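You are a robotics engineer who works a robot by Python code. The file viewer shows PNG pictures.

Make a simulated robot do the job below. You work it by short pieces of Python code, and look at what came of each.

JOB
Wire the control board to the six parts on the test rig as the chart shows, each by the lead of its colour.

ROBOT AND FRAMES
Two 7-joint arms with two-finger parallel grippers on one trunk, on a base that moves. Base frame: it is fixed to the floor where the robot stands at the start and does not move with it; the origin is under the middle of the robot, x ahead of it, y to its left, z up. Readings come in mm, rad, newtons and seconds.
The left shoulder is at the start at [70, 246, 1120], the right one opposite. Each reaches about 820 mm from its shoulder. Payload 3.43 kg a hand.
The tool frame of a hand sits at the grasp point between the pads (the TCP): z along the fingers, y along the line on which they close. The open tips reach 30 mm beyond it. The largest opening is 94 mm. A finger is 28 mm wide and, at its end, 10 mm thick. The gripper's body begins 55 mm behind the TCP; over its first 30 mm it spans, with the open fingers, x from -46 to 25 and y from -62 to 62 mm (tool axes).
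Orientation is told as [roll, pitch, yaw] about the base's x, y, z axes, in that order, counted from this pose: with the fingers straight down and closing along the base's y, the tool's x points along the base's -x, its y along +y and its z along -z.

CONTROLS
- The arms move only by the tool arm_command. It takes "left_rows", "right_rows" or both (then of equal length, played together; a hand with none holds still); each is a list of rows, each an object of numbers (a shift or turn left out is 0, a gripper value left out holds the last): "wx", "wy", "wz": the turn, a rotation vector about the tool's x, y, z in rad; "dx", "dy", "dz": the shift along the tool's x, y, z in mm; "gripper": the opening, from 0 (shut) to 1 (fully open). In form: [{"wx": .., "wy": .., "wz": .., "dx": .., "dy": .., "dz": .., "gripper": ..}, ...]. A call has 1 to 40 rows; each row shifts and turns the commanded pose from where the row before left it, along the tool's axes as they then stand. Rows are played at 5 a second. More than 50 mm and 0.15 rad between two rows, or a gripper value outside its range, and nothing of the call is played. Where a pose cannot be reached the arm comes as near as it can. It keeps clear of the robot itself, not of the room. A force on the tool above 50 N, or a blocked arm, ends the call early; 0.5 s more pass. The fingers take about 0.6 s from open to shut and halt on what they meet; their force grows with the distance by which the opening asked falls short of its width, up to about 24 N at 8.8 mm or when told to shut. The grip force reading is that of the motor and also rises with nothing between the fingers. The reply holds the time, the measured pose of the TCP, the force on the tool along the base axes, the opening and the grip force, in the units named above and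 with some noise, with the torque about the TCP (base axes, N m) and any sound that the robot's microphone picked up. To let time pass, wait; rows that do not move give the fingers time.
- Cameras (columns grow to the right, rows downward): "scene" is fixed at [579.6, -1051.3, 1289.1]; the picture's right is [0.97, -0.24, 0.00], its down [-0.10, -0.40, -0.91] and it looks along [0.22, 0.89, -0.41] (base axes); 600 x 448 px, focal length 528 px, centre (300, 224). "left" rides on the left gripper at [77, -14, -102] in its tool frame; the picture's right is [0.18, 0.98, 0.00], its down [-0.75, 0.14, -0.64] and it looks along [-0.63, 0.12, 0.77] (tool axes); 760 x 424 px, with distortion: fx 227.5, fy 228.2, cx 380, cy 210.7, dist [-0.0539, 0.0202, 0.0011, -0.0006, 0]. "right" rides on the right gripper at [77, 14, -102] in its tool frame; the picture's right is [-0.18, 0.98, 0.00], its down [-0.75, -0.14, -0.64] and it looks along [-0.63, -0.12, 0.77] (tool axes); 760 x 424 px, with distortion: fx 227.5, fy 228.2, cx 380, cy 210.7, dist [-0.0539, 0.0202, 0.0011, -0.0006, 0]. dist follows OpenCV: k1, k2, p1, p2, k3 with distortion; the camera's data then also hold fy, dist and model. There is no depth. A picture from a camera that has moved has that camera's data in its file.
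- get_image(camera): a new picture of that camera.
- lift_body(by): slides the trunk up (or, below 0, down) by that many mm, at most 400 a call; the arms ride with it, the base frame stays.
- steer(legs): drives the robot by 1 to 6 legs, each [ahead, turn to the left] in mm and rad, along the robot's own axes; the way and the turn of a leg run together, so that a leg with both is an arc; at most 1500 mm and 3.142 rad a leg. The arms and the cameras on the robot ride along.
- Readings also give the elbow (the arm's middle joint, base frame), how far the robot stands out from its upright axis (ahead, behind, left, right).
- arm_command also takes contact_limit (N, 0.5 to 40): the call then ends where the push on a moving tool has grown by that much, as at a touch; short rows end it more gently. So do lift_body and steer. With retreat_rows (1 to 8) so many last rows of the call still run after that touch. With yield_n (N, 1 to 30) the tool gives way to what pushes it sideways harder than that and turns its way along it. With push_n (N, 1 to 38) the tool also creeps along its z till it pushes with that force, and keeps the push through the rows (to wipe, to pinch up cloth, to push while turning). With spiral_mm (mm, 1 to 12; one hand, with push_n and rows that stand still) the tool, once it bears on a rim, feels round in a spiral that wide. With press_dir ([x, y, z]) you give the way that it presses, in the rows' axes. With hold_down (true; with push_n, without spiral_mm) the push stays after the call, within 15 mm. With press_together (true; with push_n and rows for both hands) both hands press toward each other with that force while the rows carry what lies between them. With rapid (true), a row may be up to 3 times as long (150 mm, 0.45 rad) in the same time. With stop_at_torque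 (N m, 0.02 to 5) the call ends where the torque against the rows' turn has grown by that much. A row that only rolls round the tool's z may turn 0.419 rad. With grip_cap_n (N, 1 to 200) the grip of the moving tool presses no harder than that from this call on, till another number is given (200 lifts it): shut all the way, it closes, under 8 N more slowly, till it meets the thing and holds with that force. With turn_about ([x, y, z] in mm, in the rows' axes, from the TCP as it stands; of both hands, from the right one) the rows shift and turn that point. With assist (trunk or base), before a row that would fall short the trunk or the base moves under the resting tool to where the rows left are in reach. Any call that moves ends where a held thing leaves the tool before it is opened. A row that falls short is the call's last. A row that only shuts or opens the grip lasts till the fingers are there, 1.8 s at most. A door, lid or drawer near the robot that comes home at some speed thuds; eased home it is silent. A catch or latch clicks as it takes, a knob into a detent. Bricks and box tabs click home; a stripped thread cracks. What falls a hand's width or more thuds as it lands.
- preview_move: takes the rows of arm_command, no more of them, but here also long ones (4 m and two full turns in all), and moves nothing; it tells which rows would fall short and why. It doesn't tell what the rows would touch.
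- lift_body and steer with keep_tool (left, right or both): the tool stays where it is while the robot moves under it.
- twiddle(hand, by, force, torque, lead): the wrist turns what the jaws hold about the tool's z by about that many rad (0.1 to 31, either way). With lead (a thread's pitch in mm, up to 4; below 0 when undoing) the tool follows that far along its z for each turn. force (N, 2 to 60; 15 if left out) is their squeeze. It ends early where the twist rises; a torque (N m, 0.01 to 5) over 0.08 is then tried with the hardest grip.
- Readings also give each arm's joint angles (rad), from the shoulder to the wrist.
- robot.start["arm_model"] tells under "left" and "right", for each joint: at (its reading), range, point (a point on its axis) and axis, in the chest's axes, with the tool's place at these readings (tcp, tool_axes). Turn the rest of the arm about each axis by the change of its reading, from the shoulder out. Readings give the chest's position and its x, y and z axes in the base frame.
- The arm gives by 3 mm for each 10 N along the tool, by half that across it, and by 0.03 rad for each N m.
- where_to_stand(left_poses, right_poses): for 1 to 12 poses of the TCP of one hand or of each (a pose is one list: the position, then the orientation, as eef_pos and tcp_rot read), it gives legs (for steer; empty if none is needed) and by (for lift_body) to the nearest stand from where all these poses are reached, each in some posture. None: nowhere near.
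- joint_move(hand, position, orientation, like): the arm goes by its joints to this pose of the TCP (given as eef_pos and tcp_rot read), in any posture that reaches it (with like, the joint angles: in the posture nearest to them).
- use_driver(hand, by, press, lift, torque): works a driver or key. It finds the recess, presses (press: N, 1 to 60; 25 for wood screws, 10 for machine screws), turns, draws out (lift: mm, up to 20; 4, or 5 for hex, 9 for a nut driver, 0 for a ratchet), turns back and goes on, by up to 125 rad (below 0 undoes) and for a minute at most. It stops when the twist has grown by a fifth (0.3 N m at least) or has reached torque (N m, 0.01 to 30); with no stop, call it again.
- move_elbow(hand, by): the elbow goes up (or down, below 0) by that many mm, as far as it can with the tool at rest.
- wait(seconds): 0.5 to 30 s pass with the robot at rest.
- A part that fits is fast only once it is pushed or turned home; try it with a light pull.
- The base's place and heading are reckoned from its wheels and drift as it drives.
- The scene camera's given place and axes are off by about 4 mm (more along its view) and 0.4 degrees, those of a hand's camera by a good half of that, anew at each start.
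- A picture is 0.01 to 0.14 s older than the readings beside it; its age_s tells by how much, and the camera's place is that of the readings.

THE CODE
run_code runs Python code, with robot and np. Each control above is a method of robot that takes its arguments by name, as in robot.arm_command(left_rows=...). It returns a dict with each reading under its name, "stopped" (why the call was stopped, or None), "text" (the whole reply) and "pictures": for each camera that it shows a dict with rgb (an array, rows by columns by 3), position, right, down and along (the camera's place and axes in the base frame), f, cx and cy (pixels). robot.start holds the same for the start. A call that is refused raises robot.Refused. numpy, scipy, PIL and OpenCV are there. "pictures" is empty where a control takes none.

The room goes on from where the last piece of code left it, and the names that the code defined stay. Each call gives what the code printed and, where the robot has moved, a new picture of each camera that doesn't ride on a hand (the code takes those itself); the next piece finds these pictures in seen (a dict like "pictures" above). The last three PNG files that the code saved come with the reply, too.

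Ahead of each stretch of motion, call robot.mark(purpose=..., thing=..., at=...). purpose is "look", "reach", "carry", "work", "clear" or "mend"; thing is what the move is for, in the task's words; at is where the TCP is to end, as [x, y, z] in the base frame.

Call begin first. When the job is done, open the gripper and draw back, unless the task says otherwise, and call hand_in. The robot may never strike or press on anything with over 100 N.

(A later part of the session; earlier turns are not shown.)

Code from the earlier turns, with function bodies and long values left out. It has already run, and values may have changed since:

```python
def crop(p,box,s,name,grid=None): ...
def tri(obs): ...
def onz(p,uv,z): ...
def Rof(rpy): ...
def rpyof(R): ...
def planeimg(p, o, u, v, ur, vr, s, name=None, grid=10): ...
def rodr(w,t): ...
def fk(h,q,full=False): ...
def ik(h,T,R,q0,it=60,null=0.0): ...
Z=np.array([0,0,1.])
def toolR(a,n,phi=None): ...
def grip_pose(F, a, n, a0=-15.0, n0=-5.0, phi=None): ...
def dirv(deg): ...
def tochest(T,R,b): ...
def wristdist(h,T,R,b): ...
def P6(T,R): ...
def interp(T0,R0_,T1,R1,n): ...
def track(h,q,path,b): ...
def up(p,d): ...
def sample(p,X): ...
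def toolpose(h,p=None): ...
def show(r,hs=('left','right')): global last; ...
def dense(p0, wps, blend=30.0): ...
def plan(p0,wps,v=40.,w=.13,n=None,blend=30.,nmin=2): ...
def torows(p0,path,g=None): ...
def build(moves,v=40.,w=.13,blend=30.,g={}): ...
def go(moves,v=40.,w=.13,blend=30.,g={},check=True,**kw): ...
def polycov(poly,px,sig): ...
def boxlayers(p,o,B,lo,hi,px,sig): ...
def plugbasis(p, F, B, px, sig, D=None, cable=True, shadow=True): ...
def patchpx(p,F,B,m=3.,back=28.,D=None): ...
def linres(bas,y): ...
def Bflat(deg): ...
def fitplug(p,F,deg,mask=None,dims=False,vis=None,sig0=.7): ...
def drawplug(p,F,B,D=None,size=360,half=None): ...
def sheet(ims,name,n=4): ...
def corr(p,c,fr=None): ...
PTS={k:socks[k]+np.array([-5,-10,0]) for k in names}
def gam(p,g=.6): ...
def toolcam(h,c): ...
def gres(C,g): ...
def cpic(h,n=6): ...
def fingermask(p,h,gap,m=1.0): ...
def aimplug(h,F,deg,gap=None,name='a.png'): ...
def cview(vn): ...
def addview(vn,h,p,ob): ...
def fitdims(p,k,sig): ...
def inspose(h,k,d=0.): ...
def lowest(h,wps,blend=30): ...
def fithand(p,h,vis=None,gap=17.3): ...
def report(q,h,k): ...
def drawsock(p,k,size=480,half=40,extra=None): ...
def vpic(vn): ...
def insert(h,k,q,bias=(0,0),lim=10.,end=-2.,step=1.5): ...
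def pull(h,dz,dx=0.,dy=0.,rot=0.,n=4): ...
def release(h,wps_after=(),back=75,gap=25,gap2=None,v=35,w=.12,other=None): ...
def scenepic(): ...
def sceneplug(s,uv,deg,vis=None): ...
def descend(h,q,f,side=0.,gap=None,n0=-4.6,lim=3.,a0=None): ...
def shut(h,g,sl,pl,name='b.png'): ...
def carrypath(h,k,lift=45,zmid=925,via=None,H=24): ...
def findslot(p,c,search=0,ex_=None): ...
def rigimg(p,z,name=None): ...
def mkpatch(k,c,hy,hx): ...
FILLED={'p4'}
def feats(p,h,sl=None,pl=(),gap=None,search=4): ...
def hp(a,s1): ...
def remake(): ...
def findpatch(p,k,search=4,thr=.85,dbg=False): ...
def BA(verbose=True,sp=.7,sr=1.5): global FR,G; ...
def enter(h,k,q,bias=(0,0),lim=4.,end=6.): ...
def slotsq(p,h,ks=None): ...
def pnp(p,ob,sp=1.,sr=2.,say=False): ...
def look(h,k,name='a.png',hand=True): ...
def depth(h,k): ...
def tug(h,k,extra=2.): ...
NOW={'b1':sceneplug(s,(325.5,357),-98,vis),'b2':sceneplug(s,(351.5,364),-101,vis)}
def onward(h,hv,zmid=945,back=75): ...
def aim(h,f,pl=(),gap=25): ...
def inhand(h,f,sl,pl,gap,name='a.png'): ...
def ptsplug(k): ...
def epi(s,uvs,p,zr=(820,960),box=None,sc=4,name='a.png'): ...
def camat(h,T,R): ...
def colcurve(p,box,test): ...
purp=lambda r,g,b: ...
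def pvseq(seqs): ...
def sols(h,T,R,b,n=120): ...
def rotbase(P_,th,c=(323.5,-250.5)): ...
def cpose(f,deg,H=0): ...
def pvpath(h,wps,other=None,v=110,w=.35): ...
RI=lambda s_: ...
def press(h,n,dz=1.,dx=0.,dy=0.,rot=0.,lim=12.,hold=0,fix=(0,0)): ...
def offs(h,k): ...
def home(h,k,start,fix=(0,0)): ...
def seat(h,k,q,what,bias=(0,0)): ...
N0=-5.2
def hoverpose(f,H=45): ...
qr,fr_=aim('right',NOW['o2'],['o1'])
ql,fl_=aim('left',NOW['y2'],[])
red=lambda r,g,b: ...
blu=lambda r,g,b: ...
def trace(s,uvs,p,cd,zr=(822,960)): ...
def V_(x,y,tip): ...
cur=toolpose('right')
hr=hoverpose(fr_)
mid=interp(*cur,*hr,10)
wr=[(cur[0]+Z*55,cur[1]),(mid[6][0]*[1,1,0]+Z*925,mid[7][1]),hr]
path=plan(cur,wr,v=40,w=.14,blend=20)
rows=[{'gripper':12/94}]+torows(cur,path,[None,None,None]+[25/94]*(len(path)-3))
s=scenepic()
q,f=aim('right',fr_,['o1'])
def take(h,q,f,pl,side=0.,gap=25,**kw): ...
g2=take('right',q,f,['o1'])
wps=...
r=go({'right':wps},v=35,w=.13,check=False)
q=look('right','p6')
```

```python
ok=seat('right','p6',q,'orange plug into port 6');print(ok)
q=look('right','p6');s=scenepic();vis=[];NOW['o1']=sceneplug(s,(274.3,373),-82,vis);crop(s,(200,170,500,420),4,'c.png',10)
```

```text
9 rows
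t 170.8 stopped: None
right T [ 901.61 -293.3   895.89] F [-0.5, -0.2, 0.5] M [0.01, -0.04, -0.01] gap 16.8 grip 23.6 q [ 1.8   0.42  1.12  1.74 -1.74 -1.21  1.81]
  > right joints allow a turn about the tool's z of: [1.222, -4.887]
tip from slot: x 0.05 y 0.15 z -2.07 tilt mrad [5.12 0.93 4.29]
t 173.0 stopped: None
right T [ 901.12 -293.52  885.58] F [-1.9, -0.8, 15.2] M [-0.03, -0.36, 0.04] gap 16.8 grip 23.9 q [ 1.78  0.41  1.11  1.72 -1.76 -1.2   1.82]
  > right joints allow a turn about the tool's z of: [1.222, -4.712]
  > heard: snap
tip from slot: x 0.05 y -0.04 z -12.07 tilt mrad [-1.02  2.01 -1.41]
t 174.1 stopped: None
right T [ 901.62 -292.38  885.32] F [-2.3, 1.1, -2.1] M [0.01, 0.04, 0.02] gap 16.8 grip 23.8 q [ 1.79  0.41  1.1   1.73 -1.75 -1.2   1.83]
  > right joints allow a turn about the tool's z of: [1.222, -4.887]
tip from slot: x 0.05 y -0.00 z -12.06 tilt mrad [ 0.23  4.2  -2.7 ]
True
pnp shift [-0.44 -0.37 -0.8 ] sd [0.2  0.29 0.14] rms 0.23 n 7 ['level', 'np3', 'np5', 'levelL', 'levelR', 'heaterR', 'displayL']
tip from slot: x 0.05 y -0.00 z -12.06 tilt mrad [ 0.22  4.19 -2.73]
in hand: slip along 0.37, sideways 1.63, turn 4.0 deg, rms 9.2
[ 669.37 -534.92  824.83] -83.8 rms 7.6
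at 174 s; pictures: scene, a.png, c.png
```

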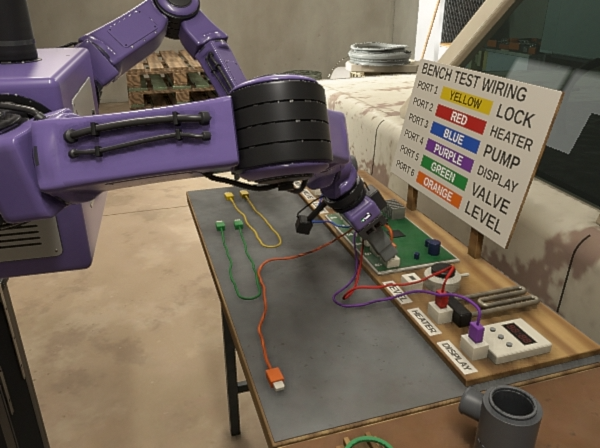

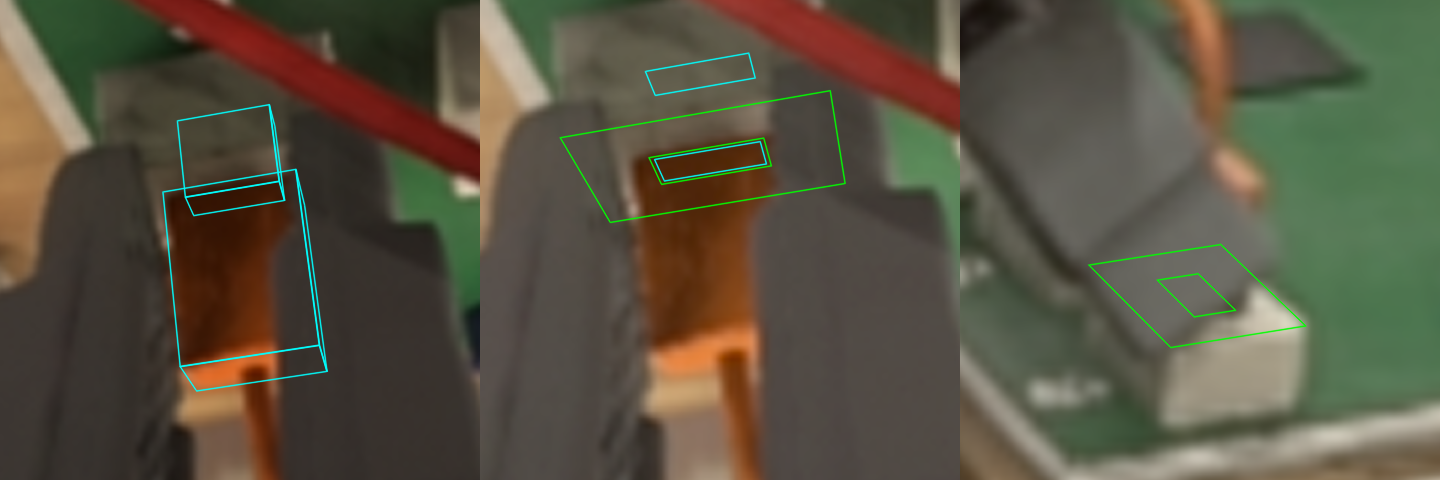

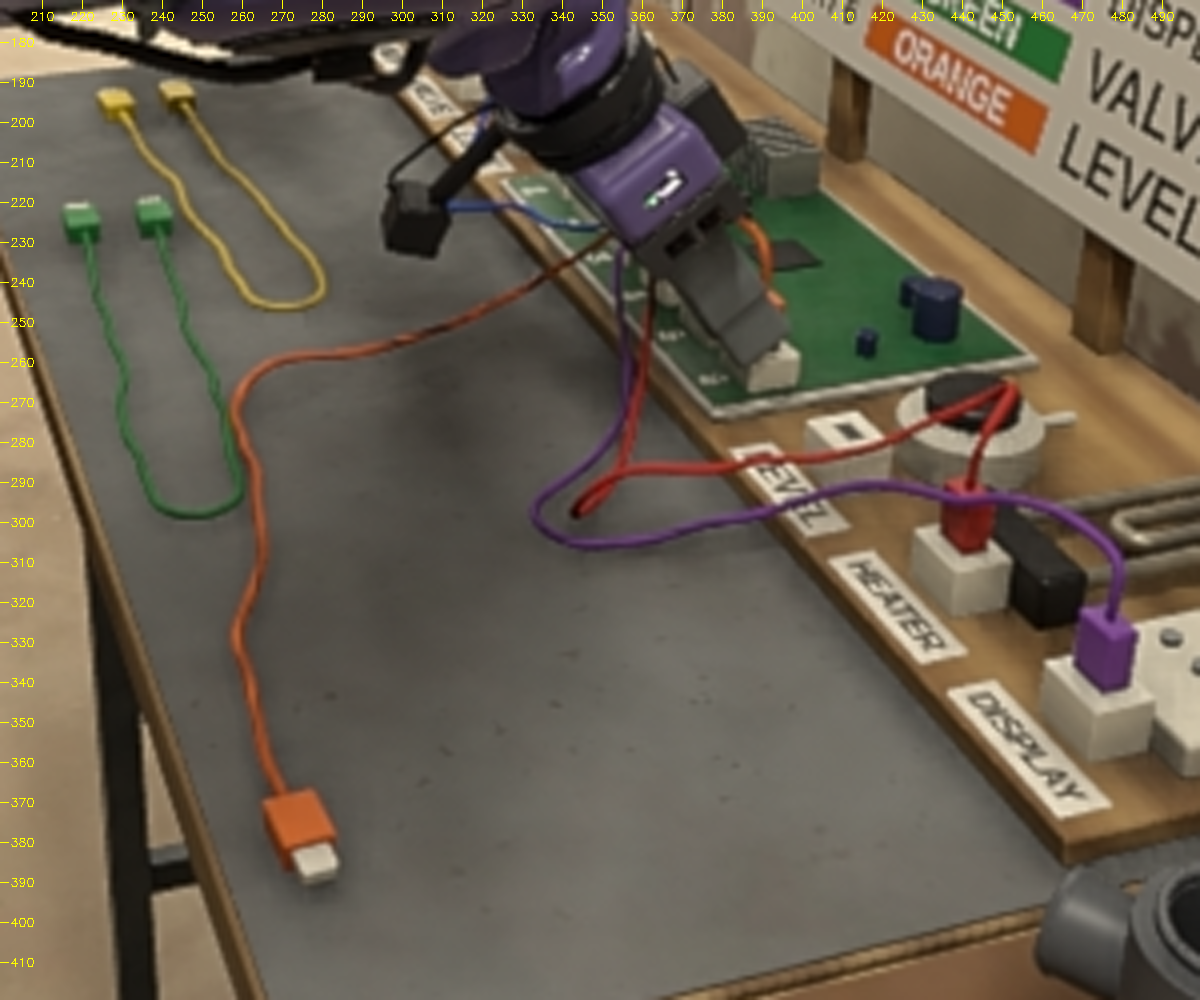

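```python
hv=hoverpose(NOW['o1']);wa=onward('right',hv,zmid=950)
T,R=toolpose('right');pvpath('right',[(T-R[:,2]*75,R)]+wa+[hoverpose(NOW['o1'],0)],v=45,w=.15)
robot.mark(purpose='reach',thing='second orange plug',at=[float(x) for x in hoverpose(NOW['o1'],0)[0]])
r=release('right',wa,v=40,w=.14)
if r:
    q,f=aim('right',NOW['o1'],[]);crop(scenepic(),(200,170,500,420),4,'c.png',10)
    if f['rms']<12 and np.linalg.norm(f['F']-NOW['o1']['F'])<3: g2=take('right',q,f,[])
```

```text
19 every row is in reach
20 rows
t 178.8 stopped: None
right T [ 665.4  -502.89  891.31] F [0.5, -0.2, -0.2] M [0.07, 0.01, 0.0] gap 24.7 grip 0.1 q [ 2.05  0.45  0.74  2.29 -0.8  -2.26  0.81]
  > right joints allow a turn about the tool's z of: [2.793, -4.189]
pnp shift [ 0.17 -0.99 -0.1 ] sd [0.65 0.6  0.63] rms 0.15 n 4 | plug [ 669.25 -534.39  824.83] -83.7 rms 7.2 moved [-0.12  0.54  0.  ]
14 rows
t 182.1 stopped: None
right T [ 666.98 -504.22  847.76] F [0.2, 0.3, 1.4] M [-0.04, 0.01, -0.02] gap 24.7 grip 0.0 q [ 1.91  0.41  0.72  2.2  -0.91 -2.23  0.83]
  > right joints allow a turn about the tool's z of: [2.618, -4.189]
pnp shift [0.57 0.29 0.01] sd [0.59 0.53 0.53] rms 0.16 n 4
plug [ 669.17 -534.64  824.83] -83.2 rms 9.4 F tool [-1.26  1.75 38.34] corner [-14.1    1.87  -5.7 ] twist [2.73 2.82 9.4 ]
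t 182.7 stopped: None
right T [ 666.8  -504.22  847.69] F [0.2, -0.6, 0.2] M [0.0, 0.02, -0.01] gap 17.2 grip 23.8 q [ 1.91  0.41  0.72  2.2  -0.9  -2.23  0.83]
  > right joints allow a turn about the tool's z of: [2.618, -4.189]
pnp shift [0.55 0.35 0.06] sd [0.59 0.53 0.53] rms 0.13 n 4
plug [ 671.09 -535.12  824.83] -83.4 rms 8.0 F tool [-0.83 -0.29 38.96] corner [-14.88  -0.22  -5.7 ] twist [2.47 3.62 5.58]
at 183 s; pictures: scene, c.png, a.png, b.png
```

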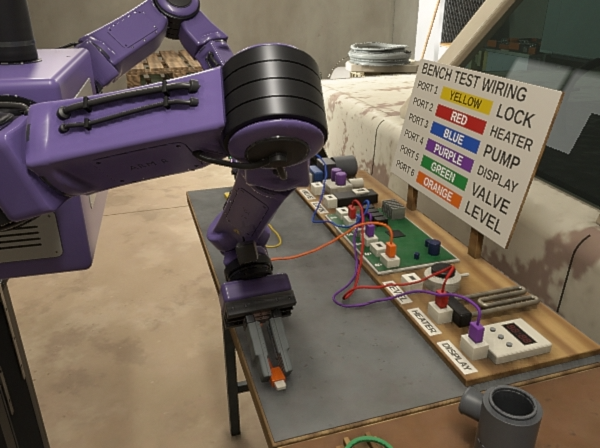

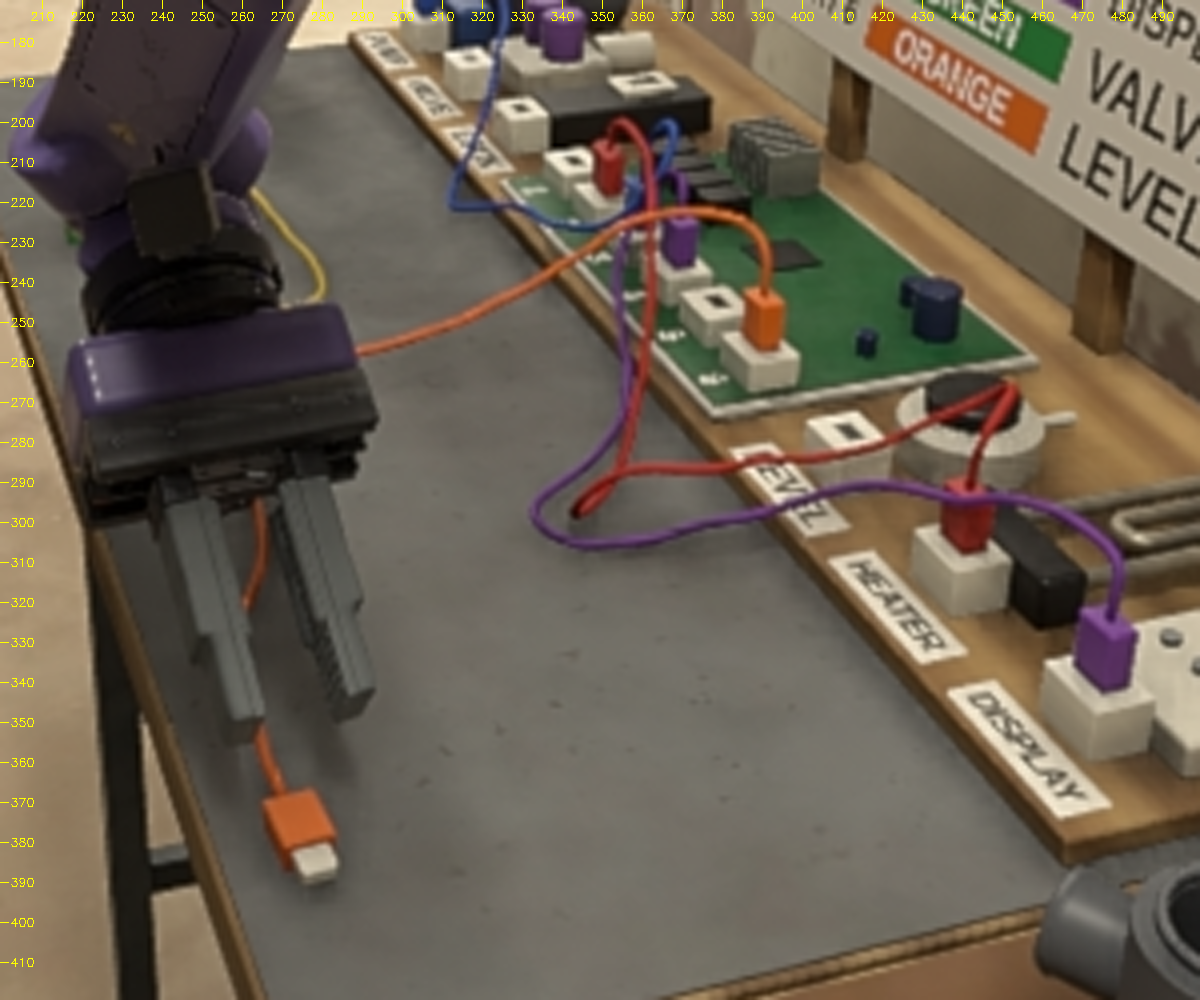

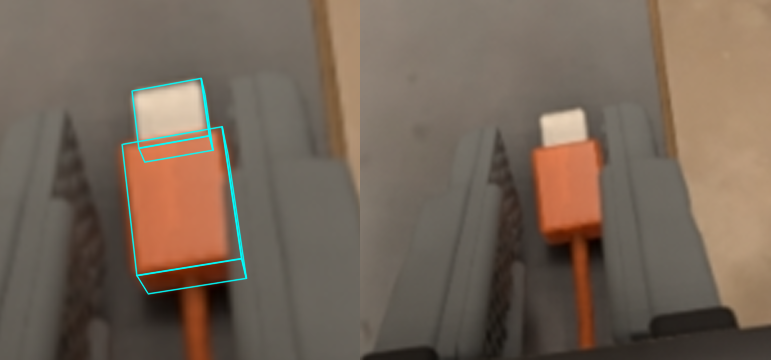

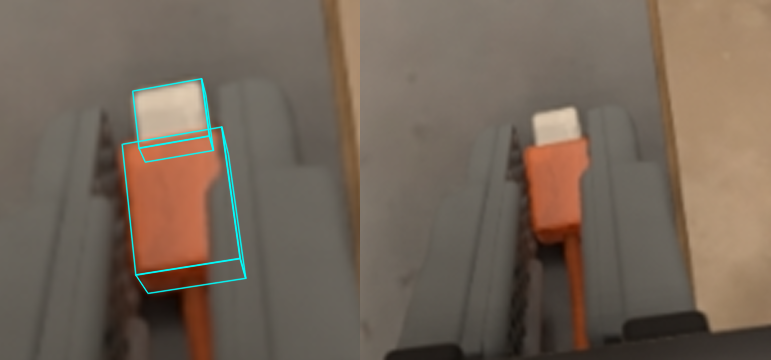

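```python
wps=carrypath('right','level',via=[((745,-450,935),.55),((860,-378,950),.98)])
pv=go({'right':wps},v=35,w=.13,check='only')
if 'every row' in pv['text']:
    robot.mark(purpose='carry',thing='second orange plug to LEVEL',at=[float(x) for x in inspose('right','level')[0]])
    r=go({'right':wps},v=35,w=.13,check=False)
    q=look('right','level');crop(q,(100,0,760,300),2,'b.png',20);crop(scenepic(),(200,170,500,420),4,'c.png',10)
```

```text
preview: every row is in reach
20 rows
t 187.2 stopped: None
right T [ 906.47 -371.51  911.15] F [-0.4, 0.0, -0.2] M [-0.03, -0.02, 0.0] gap 17.2 grip 24.2 q [ 1.83  0.68  1.13  1.85 -1.74 -1.19  1.65]
  > right joints allow a turn about the tool's z of: [1.396, -4.712]
right off target [0.04 2.1  2.61] [3.2  0.62 2.47] mrad
pnp shift [-0.29 -0.83 -0.8 ] sd [0.24 0.3  0.16] rms 0.15 n 9 ['p5', 'level', 'np5', 'np6', 'levelL', 'heaterL', 'heaterR', 'displayL', 'displayR']
tip from slot: x -0.25 y 1.32 z 13.72 tilt mrad [3.85 1.19 0.99]
in hand: slip along -0.05, sideways 0.21, turn 0.8 deg, rms 25.1
at 187 s; pictures: scene, a.png, b.png, c.png
```

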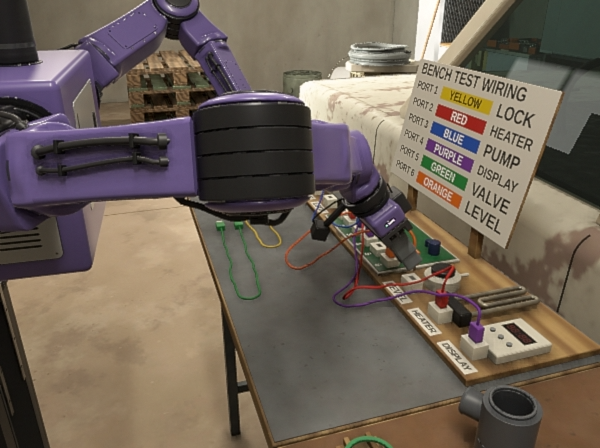

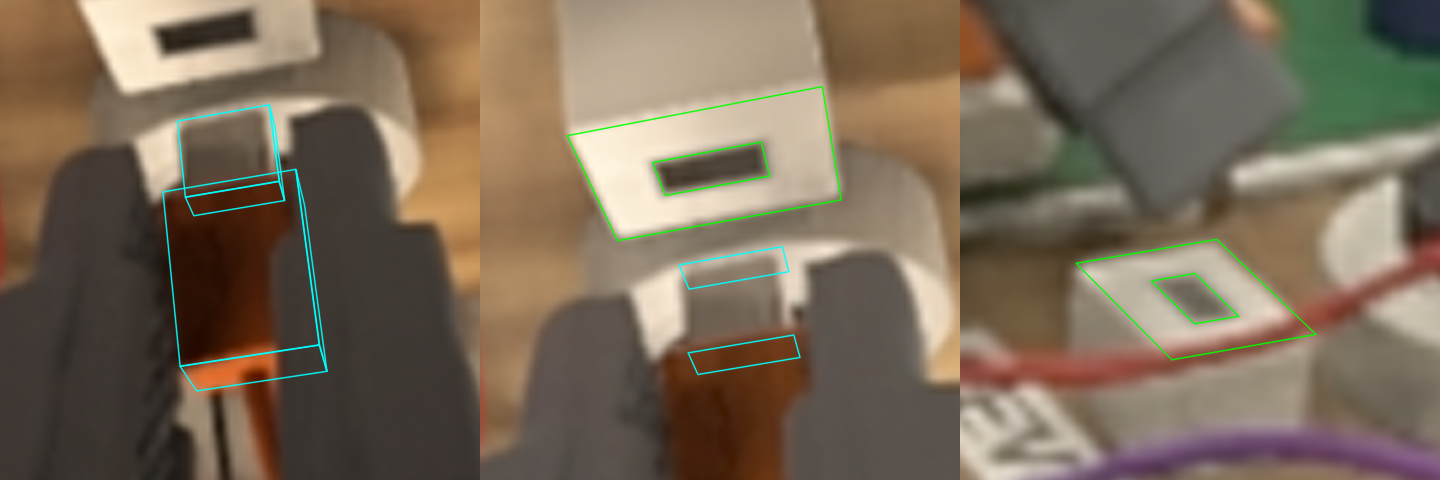

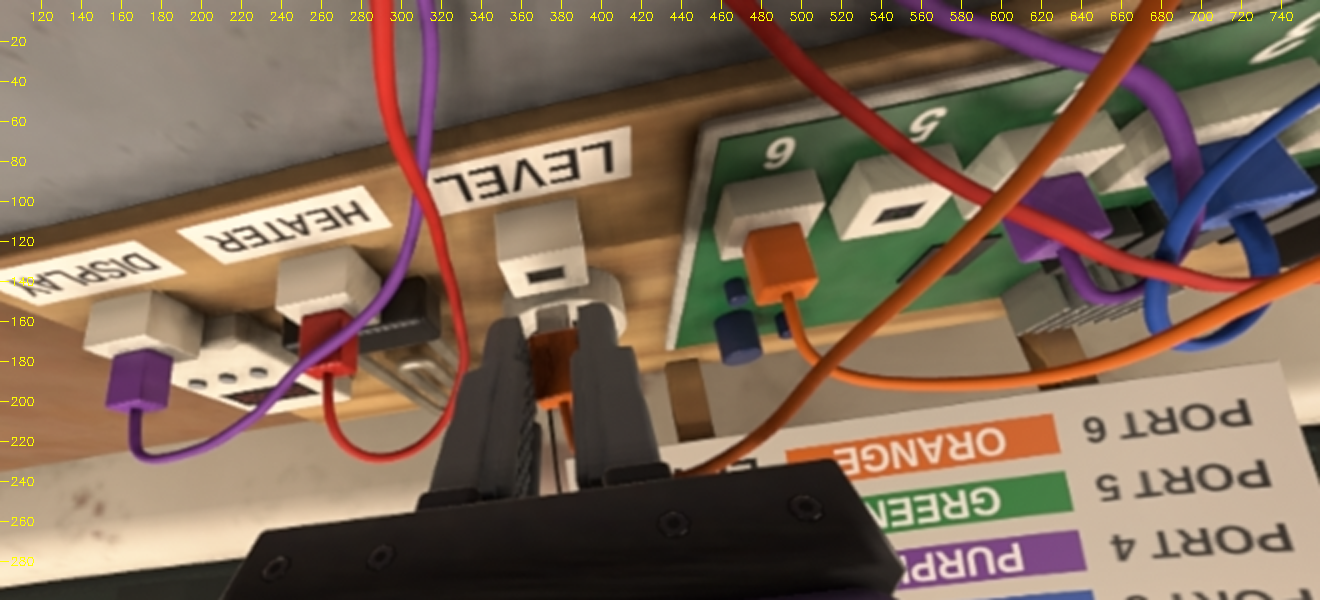

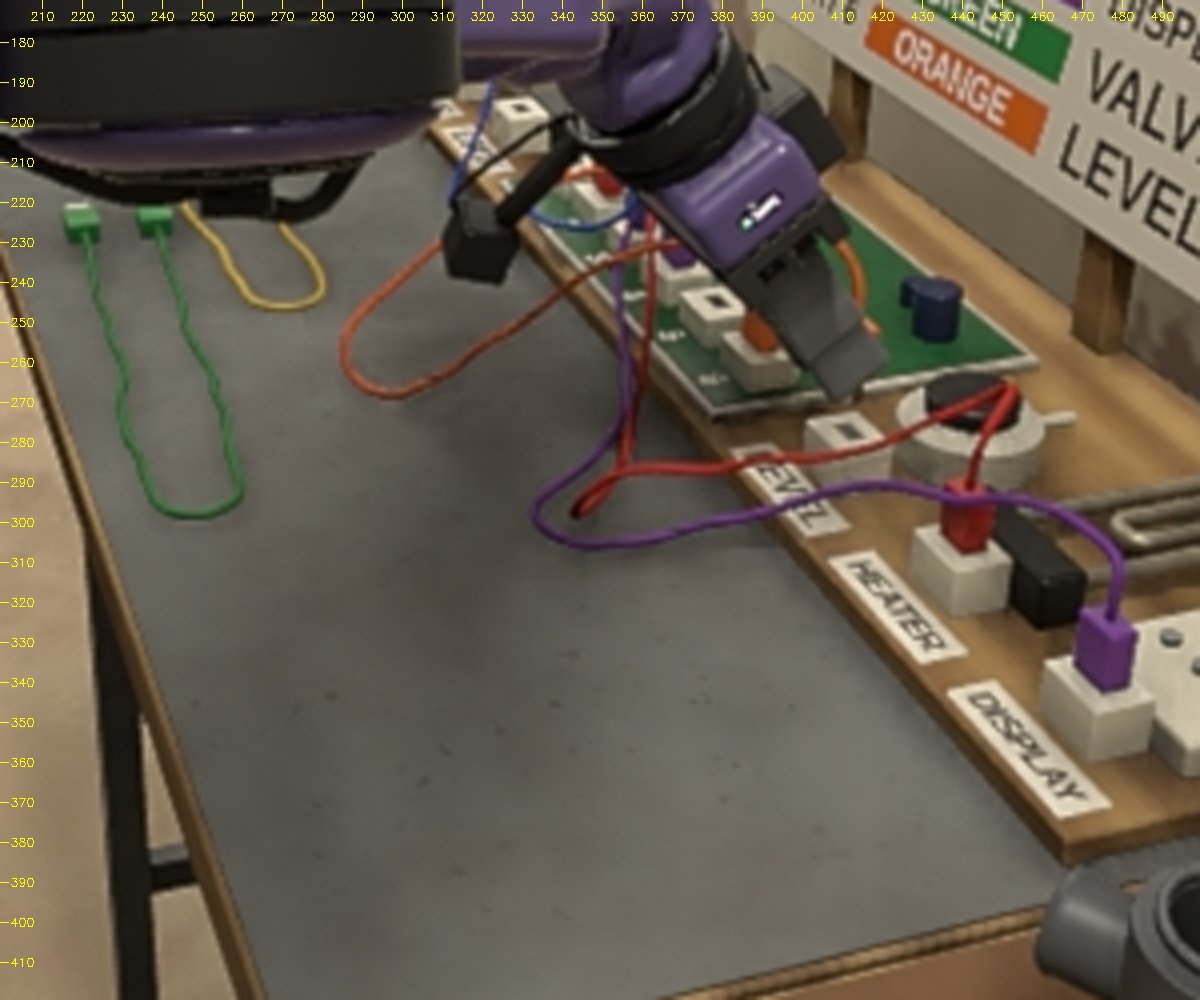

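```python
ok=seat('right','level',q,'orange plug into LEVEL');print(ok)
q=look('right','level');s=scenepic();crop(s,(260,170,460,320),7,'c.png',10);crop(q,(380,0,760,260),3.5,'b.png',20)
```

```text
10 rows
t 189.6 stopped: None
right T [ 906.8  -374.08  893.83] F [1.2, 1.2, 1.8] M [-0.02, -0.13, -0.03] gap 17.2 grip 24.3 q [ 1.81  0.67  1.11  1.84 -1.79 -1.16  1.67]
  > right joints allow a turn about the tool's z of: [1.396, -4.712]
tip from slot: x 0.73 y -0.17 z -2.87 tilt mrad [ 3.1  -2.47  1.07]
t 192.0 stopped: None
right T [ 907.45 -373.55  884.58] F [3.2, -0.4, 15.7] M [0.06, -0.5, 0.01] gap 17.2 grip 23.8 q [ 1.78  0.66  1.11  1.83 -1.81 -1.16  1.67]
  > right joints allow a turn about the tool's z of: [1.396, -4.712]
  > heard: snap
tip from slot: x 0.74 y 0.05 z -12.57 tilt mrad [-0.65 -1.51 -0.1 ]
t 193.1 stopped: None
right T [ 907.49 -373.62  884.57] F [3.8, 0.9, -1.3] M [0.05, -0.16, 0.07] gap 17.2 grip 24.2 q [ 1.78  0.67  1.11  1.84 -1.82 -1.16  1.68]
  > right joints allow a turn about the tool's z of: [1.396, -5.76]
tip from slot: x 0.72 y 0.04 z -12.56 tilt mrad [ 1.99 -2.37 -0.62]
True
pnp shift [-0.43 -0.07 -0.61] sd [0.22 0.28 0.15] rms 0.18 n 8 ['np5', 'np6', 'levelL', 'levelR', 'heaterL', 'heaterR', 'displayL', 'displayR']
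tip from slot: x 0.72 y 0.03 z -12.56 tilt mrad [ 1.99 -2.37 -0.61]
in hand: slip along 0.15, sideways 1.59, turn 4.1 deg, rms 9.6
at 193 s; pictures: scene, a.png, c.png, b.png
```

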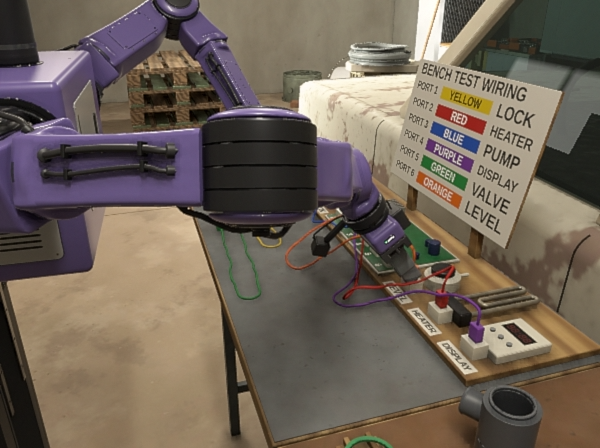

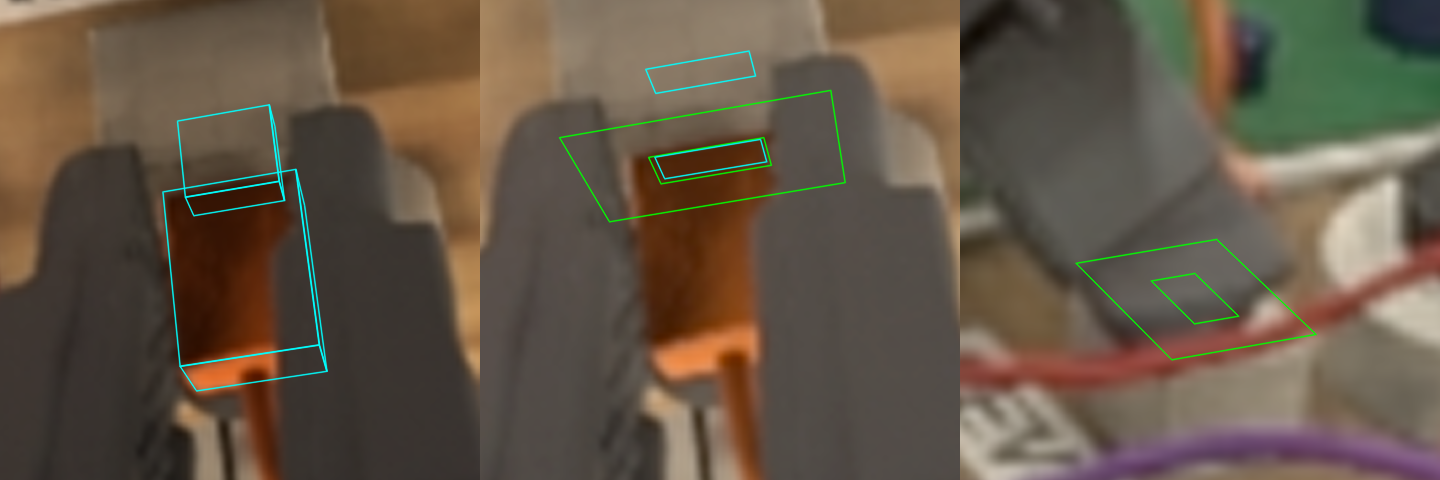

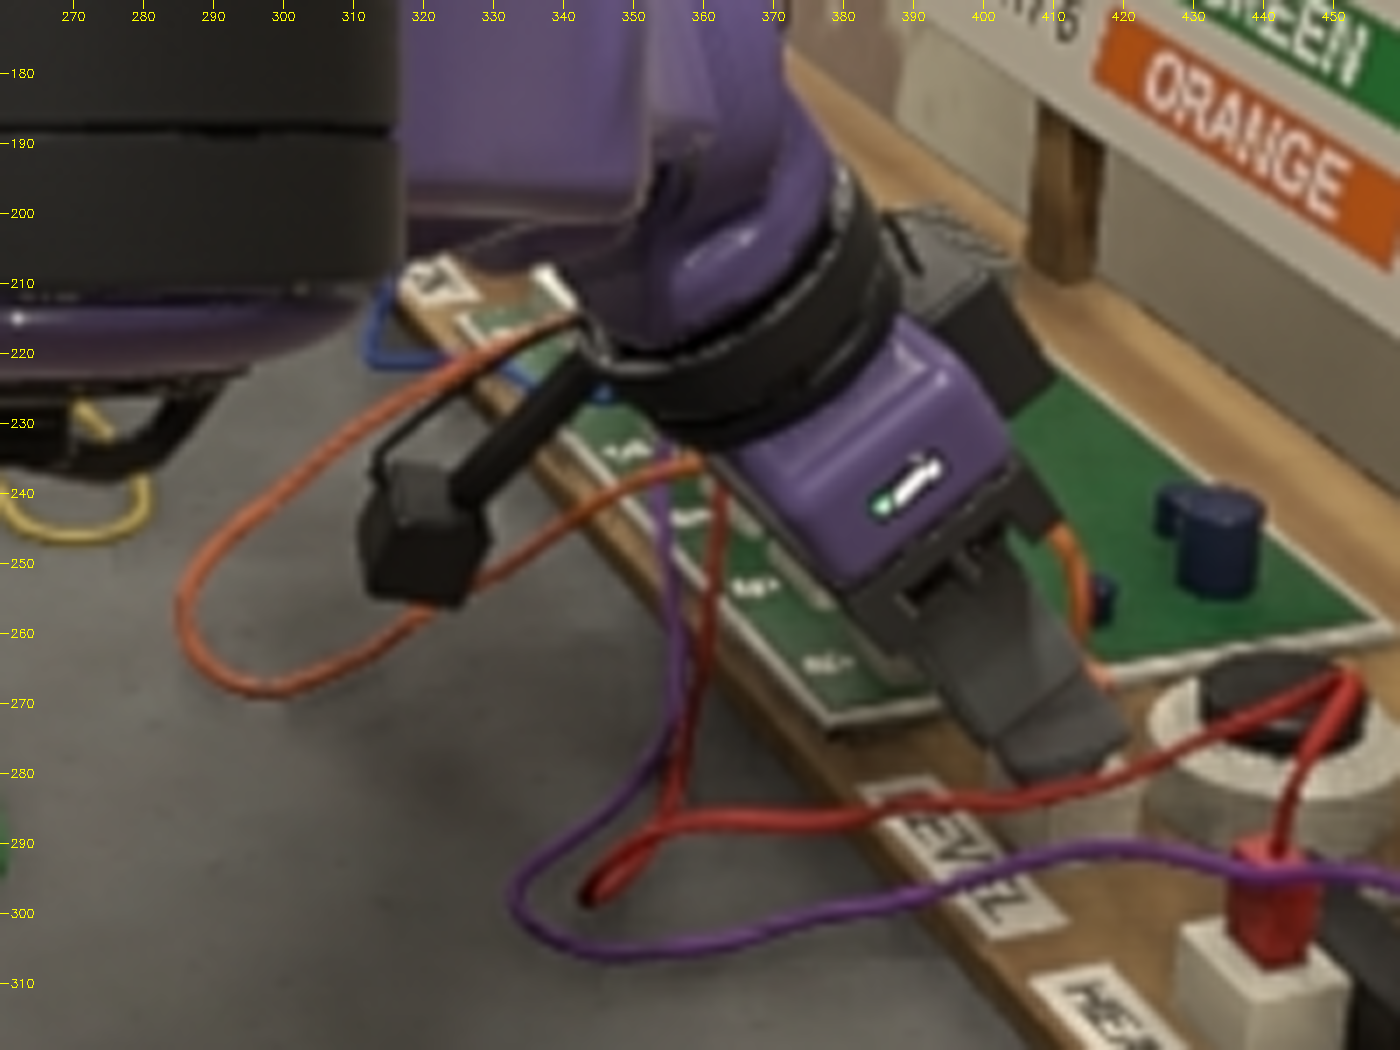

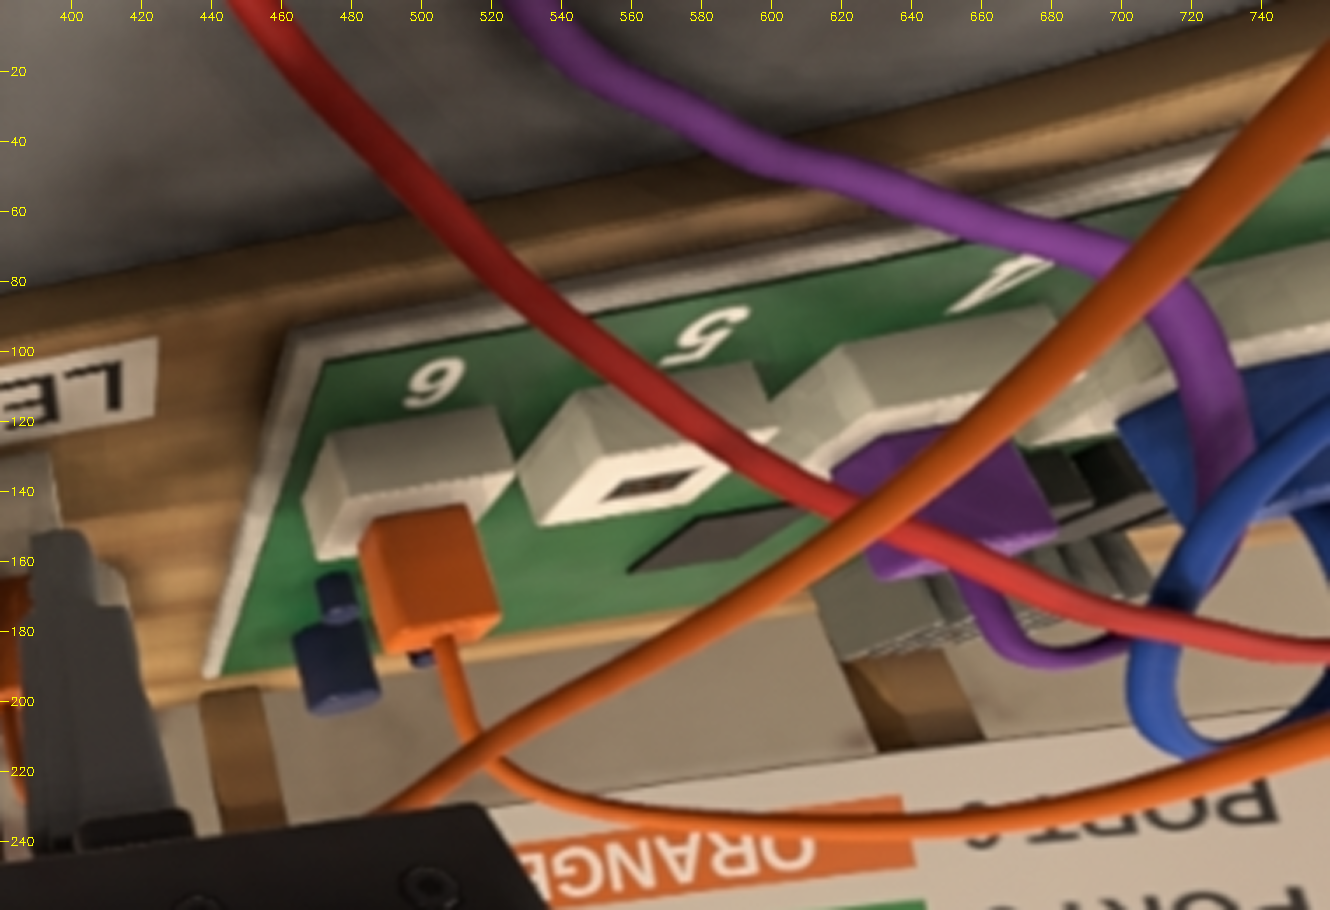

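```python
parkR=(np.array([715,-530,1180.]),Rof([0,0,0]))
robot.mark(purpose='clear',thing='orange plug in LEVEL',at=[715,-530,1180])
r=release('right',[parkR],v=42,w=.14,back=85)
s=scenepic();crop(s,(260,130,500,330),6,'c.png',10)
pr_=cpic('right');qr,ob=slotsq(pr_,'right');print(qr['info']);crop(qr,(340,40,760,220),3.5,'b.png',20)
```

```text
13 rows
t 196.5 stopped: None
right T [ 714.65 -529.57 1183.24] F [-0.3, -0.7, 0.8] M [0.02, -0.02, 0.02] gap 25.1 grip 0.0 q [ 2.68  1.09  1.07  1.92 -0.04 -2.4   1.71]
  > right joints allow a turn about the tool's z of: [1.396, -5.236]
pnp shift [-0.66 -0.13 -0.4 ] sd [0.56 0.82 0.73] rms 0.40 n 8
at 196 s; pictures: scene, c.png, b.png
```

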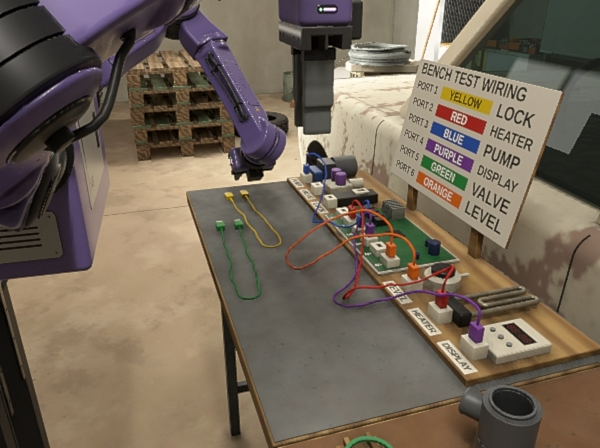

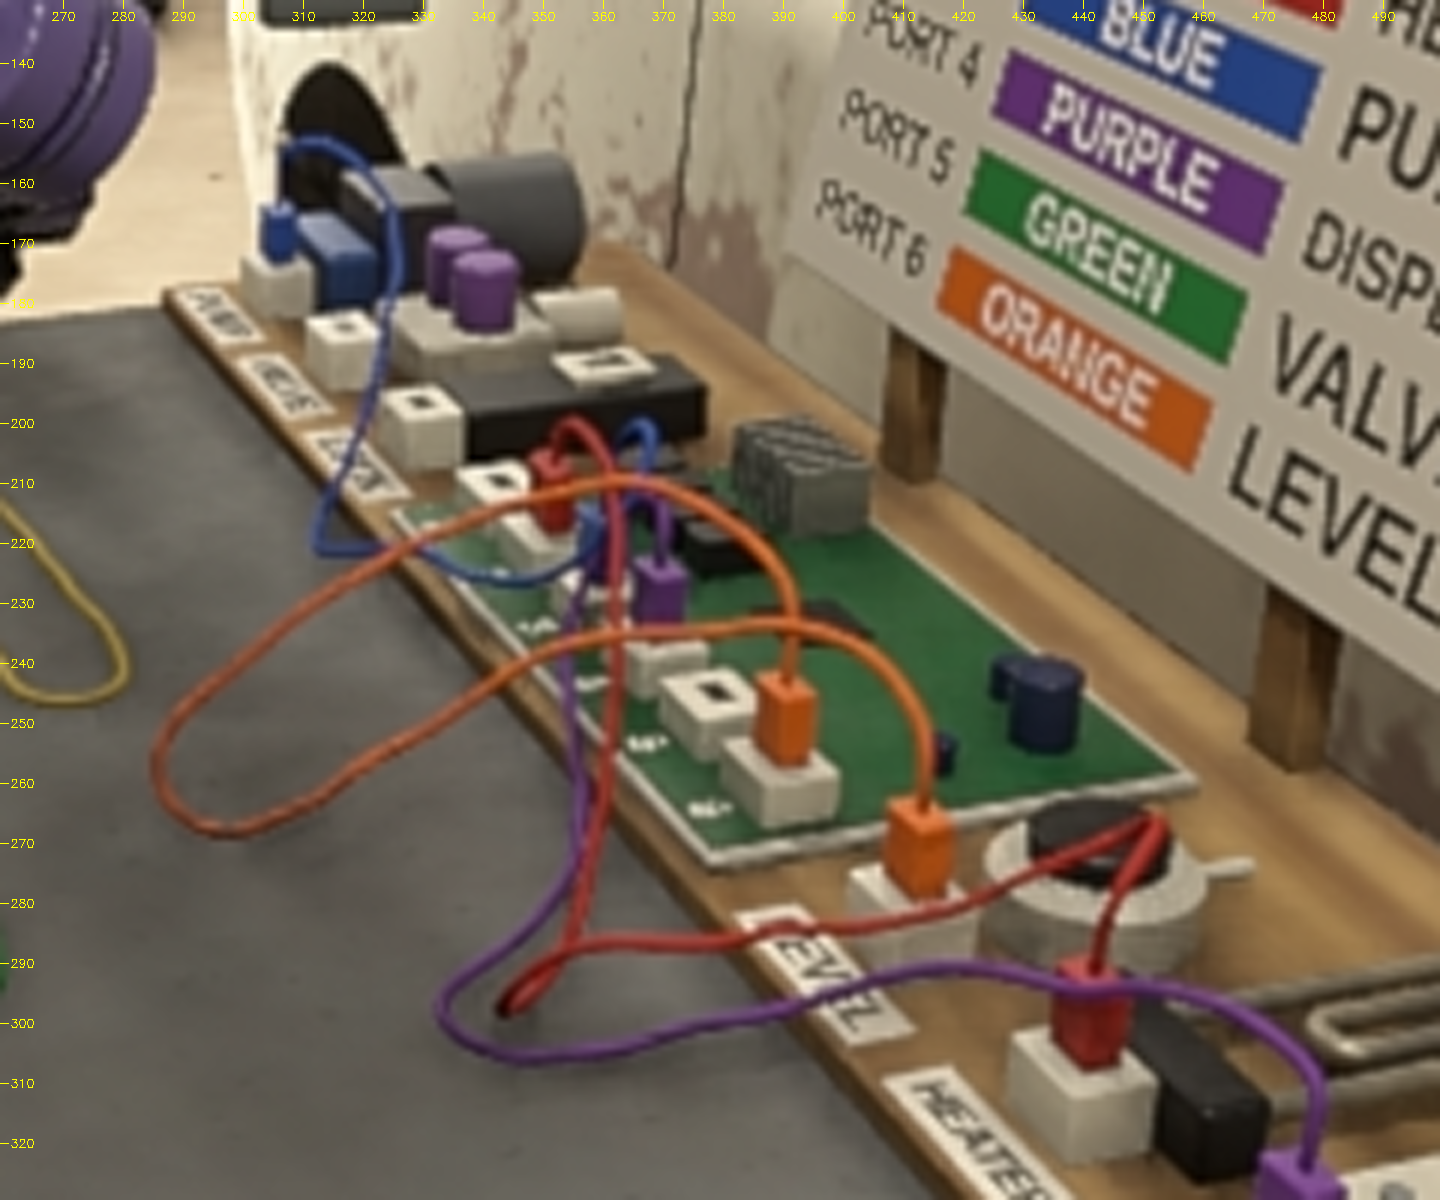

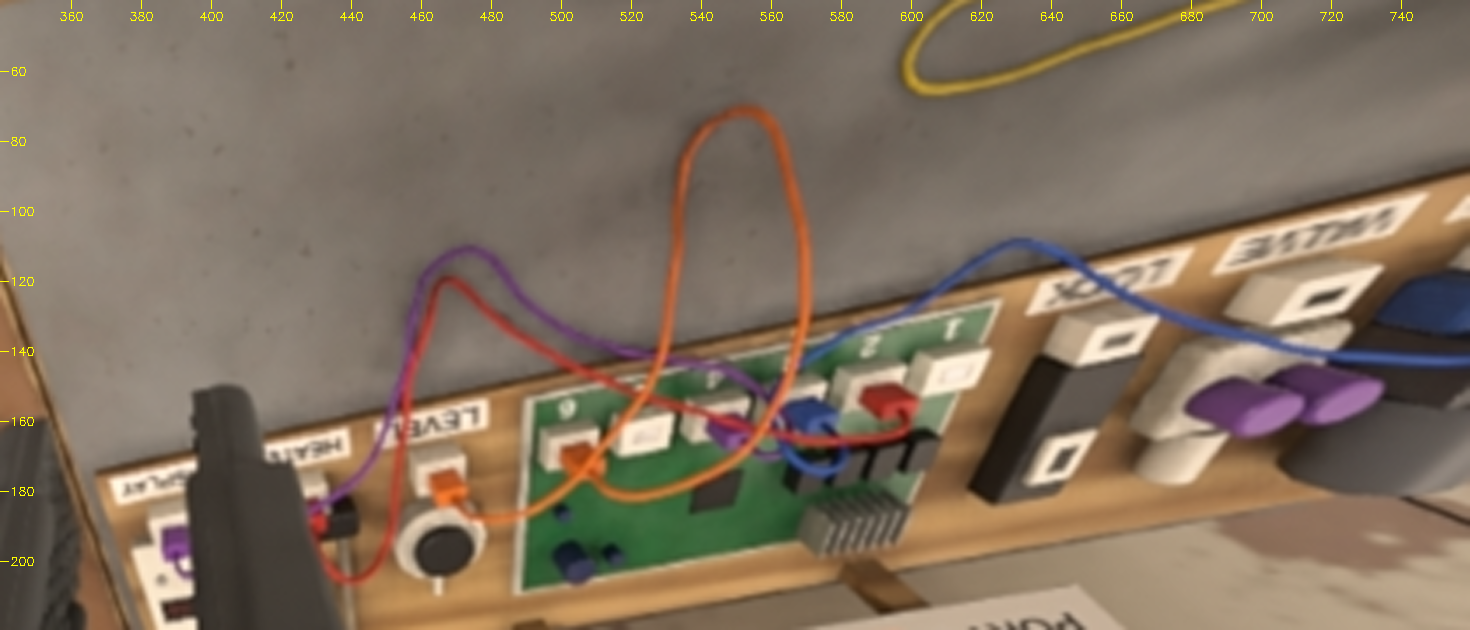

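```python
def poly(pts):
    c=np.array(pts,float);return np.vstack([np.linspace(a,b,20) for a,b in zip(c[:-1],c[1:])])
def px(x,y): return (340+x/3.5-.5,40+y/3.5-.5)
op6=poly([px(*u) for u in[(590,475),(610,492),(640,497),(700,480),(750,448),(785,395),(803,330),(806,270),(797,200),(783,140),(762,112)]])
olv=poly([px(*u) for u in[(460,508),(490,520),(530,512),(570,488),(610,440),(645,395),(665,345),(675,270),(680,190),(690,145)]])
bl=poly([px(*u) for u in[(810,355),(860,328),(905,312),(950,275),(990,248),(1020,241),(1060,255),(1110,288),(1170,315),(1250,338),(1340,354),(1420,360),(1469,360)]])
rd=poly([px(*u) for u in[(450,282),(500,322),(570,362),(660,400),(740,428),(830,442),(890,437)]])
print('orange p6');trace(s,[(390,226),(384,217),(375,212),(363,209.5),(350,212),(335,217),(320,225),(305,234)],qr,op6)
print('orange level');trace(s,[(410,243),(400,235),(385,233.5),(370,234.5),(355,236.5),(340,244),(325,253)],qr,olv)
print('red');trace(s,[(361,207),(362.5,220),(362.5,235),(361.5,250),(359,265)],qr,rd)
print('blue');trace(s,[(318,155.5),(322,159.5),(324.5,165),(325.3,172),(324.3,181),(322.5,191),(319,203),(313,217),(312.5,221),(325,221),(340,226)],qr,bl)
print({k:PTS[k].round() for k in['valve','lock','p1','p5']})
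```

```text
orange p6
(390, 226) [ 930. -270.  900.] 0.1
(384, 217) [ 908. -291.  929.] 0.0
(375, 212) [ 906. -254.  924.] 0.1
(363, 209.5) [ 893. -230.  920.] 0.4
(350, 212) [ 873. -217.  912.] 0.2
(335, 217) [ 846. -210.  902.] 0.2
(320, 225) [ 819. -207.  887.] 0.4
(305, 234) [ 789. -213.  874.] 0.2
orange level
(410, 243) [ 925. -362.  912.] 0.8
(400, 235) [ 897. -382.  938.] 0.1
(385, 233.5) [ 902. -312.  908.] 0.2
(370, 234.5) [ 883. -293.  900.] 0.1
(355, 236.5) [ 863. -275.  890.] 0.3
(340, 244) [ 840. -262.  872.] 0.1
(325, 253) [ 815. -254.  853.] 0.3
red
(361, 207) [ 917. -156.  892.] 0.1
(362.5, 220) [ 896. -222.  895.] 0.2
(362.5, 235) [ 887. -250.  878.] 0.1
(361.5, 250) [ 877. -275.  862.] 0.3
(359, 265) [ 862. -305.  850.] 0.2
blue
(318, 155.5) [871.  -5. 956.] 0.2
(322, 159.5) [907.  88. 916.] 0.1
(324.5, 165) [920. 111. 894.] 0.1
(325.3, 172) [916.  87. 885.] 0.0
(324.3, 181) [903.  51. 876.] 0.1
(322.5, 191) [890.  22. 863.] 0.2
(319, 203) [ 826. -173.  916.] 0.1
(313, 217) [854. -28. 824.] 0.1
(312.5, 221) [846. -56. 826.] 0.1
(325, 221) [ 859. -106.  847.] 0.2
(340, 226) [ 875. -155.  856.] 0.1
{'valve': array([898.,  96., 853.]), 'lock': array([904.,   9., 853.]), 'p1': array([909., -72., 853.]), 'p5': array([ 921., -247.,  853.])}
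at 196 s; pictures: none, as the robot has not moved
```

```python
print(fl_); print({k:NOW[k] for k in ['y1','y2','g1','g2']})
print(PTS); print(FILLED)
from PIL import Image
for c in ['scene','left','right']:
    r=robot.get_image(camera=c)
    Image.fromarray(r['pictures'][c]['rgb']).resize((r['pictures'][c]['rgb'].shape[1]*2,r['pictures'][c]['rgb'].shape[0]*2),Image.LANCZOS).save(c+'.png')
```

```text
{'F': array([724.26, 156.31, 824.85]), 'deg': np.float64(98.89449091697642), 'rms': np.float64(8.045601649627846), 'uv': array([372.1 , 197.96]), 'D': {'L': 23.7, 'W': 17.3, 'H': 10.8, 'tl': 11.2, 'tw': 12.4, 'th': 5.8}, 'vis': array([[[124, 120, 111],
        [124, 120, 111],
        [124, 120, 111],
        ...,
        [128, 127, 118],
        [131, 130, 121],
        [131, 130, 121]],

       [[123, 120, 111],
        [123, 120, 111],
        [123, 120, 111],
        ...,
        [127, 126, 117],
        [130, 129, 120],
        [130, 129, 120]],

       [[123, 120, 111],
        [123, 120, 111],
        [123, 120, 111],
        ...,
        [125, 124, 115],
        [129, 128, 119],
        [129, 128, 119]],

       ...,

       [[ 96,  94,  88],
        [ 97,  95,  89],
        [ 98,  96,  90],
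        ...,
        [ 30,  29,  24],
        [ 32,  31,  26],
        [ 34,  33,  28]],

       [[ 88,  86,  79],
        [ 89,  87,  81],
        [ 90,  88,  82],
        ...,
        [ 31,  30,  25],
        [ 33,  32,  27],
        [ 35,  34,  29]],

       [[ 78,  76,  70],
        [ 79,  77,  71],
        [ 80,  78,  72],
        ...,
        [ 32,  31,  26],
        [ 34,  33,  27],
        [ 36,  35,  30]]], shape=(360, 360, 3), dtype=uint8)}
{'y1': {'F': array([686.51, 151.34, 824.82]), 'deg': np.float64(97.95529731463976)}, 'y2': {'F': array([724.37, 156.5 , 824.85]), 'deg': np.float64(96.96079373623431)}, 'g1': {'F': array([649.06, -17.52, 824.83]), 'deg': np.float64(90.87335824011768)}, 'g2': {'F': array([687.77, -18.85, 824.83]), 'deg': np.float64(90.37050014481397)}}
{'pump': array([892.07, 183.  , 853.04]), 'valve': array([897.86,  96.21, 853.01]), 'lock': array([903.77,   9.4 , 853.03]), 'p1': array([909.14, -71.53, 853.01]), 'p2': array([ 912.01, -115.57,  853.02]), 'p3': array([ 915.07, -159.42,  853.03]), 'p4': array([ 917.92, -203.34,  853.03]), 'p5': array([ 920.96, -247.31,  853.04]), 'p6': array([ 923.84, -291.22,  853.03]), 'level': array([ 929.3 , -372.07,  853.01]), 'heater': array([ 935.06, -458.97,  853.03]), 'display': array([ 940.85, -545.9 ,  853.04]), 'y1': array([687.62, 143.42, 829.22]), 'y2': array([725.34, 148.56, 829.25]), 'r1': array([785.94,  27.43, 829.22]), 'r2': array([823.65,  23.4 , 829.2 ]), 'g1': array([649.19, -25.52, 829.23]), 'g2': array([687.82, -26.85, 829.23]), 'u1': array([ 805.71, -471.91,  829.25]), 'u2': array([ 835.62, -454.48,  829.24]), 'b1': array([ 733.86, -573.92,  829.21]), 'b2': array([ 771.8 , -575.25,  829.25]), 'o1': array([ 668.45, -526.67,  829.22]), 'o2': array([ 706.48, -522.91,  829.24]), 'pumpL': array([864.26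, 202.9 , 831.06]), 'pumpR': array([867.19, 159.09, 831.03]), 'valveL': array([870.06, 116.17, 831.03]), 'valveR': array([872.99,  72.33, 831.03]), 'lockL': array([875.87,  29.53, 831.03]), 'lockR': array([878.82, -14.4 , 831.04]), 'np1': array([888.25, -73.31, 838.68]), 'np2': array([ 891.1 , -117.07,  838.67]), 'np3': array([ 894.14, -160.73,  838.67]), 'np4': array([ 896.98, -204.43,  838.67]), 'np5': array([ 900.  , -248.21,  838.68]), 'np6': array([ 902.83, -291.9 ,  838.67]), 'levelL': array([ 901.3 , -351.78,  831.03]), 'levelR': array([ 904.27, -395.79,  831.01]), 'heaterL': array([ 907.03, -438.5 ,  831.05]), 'heaterR': array([ 909.99, -482.53,  831.04]), 'displayL': array([ 912.87, -525.64,  831.01]), 'displayR': array([ 915.77, -569.44,  831.04])}
{'display', 'heater', 'p3', 'p4', 'pump', 'p6', 'level', 'p2'}
at 196 s; pictures: scene.png, left.png, right.png
```

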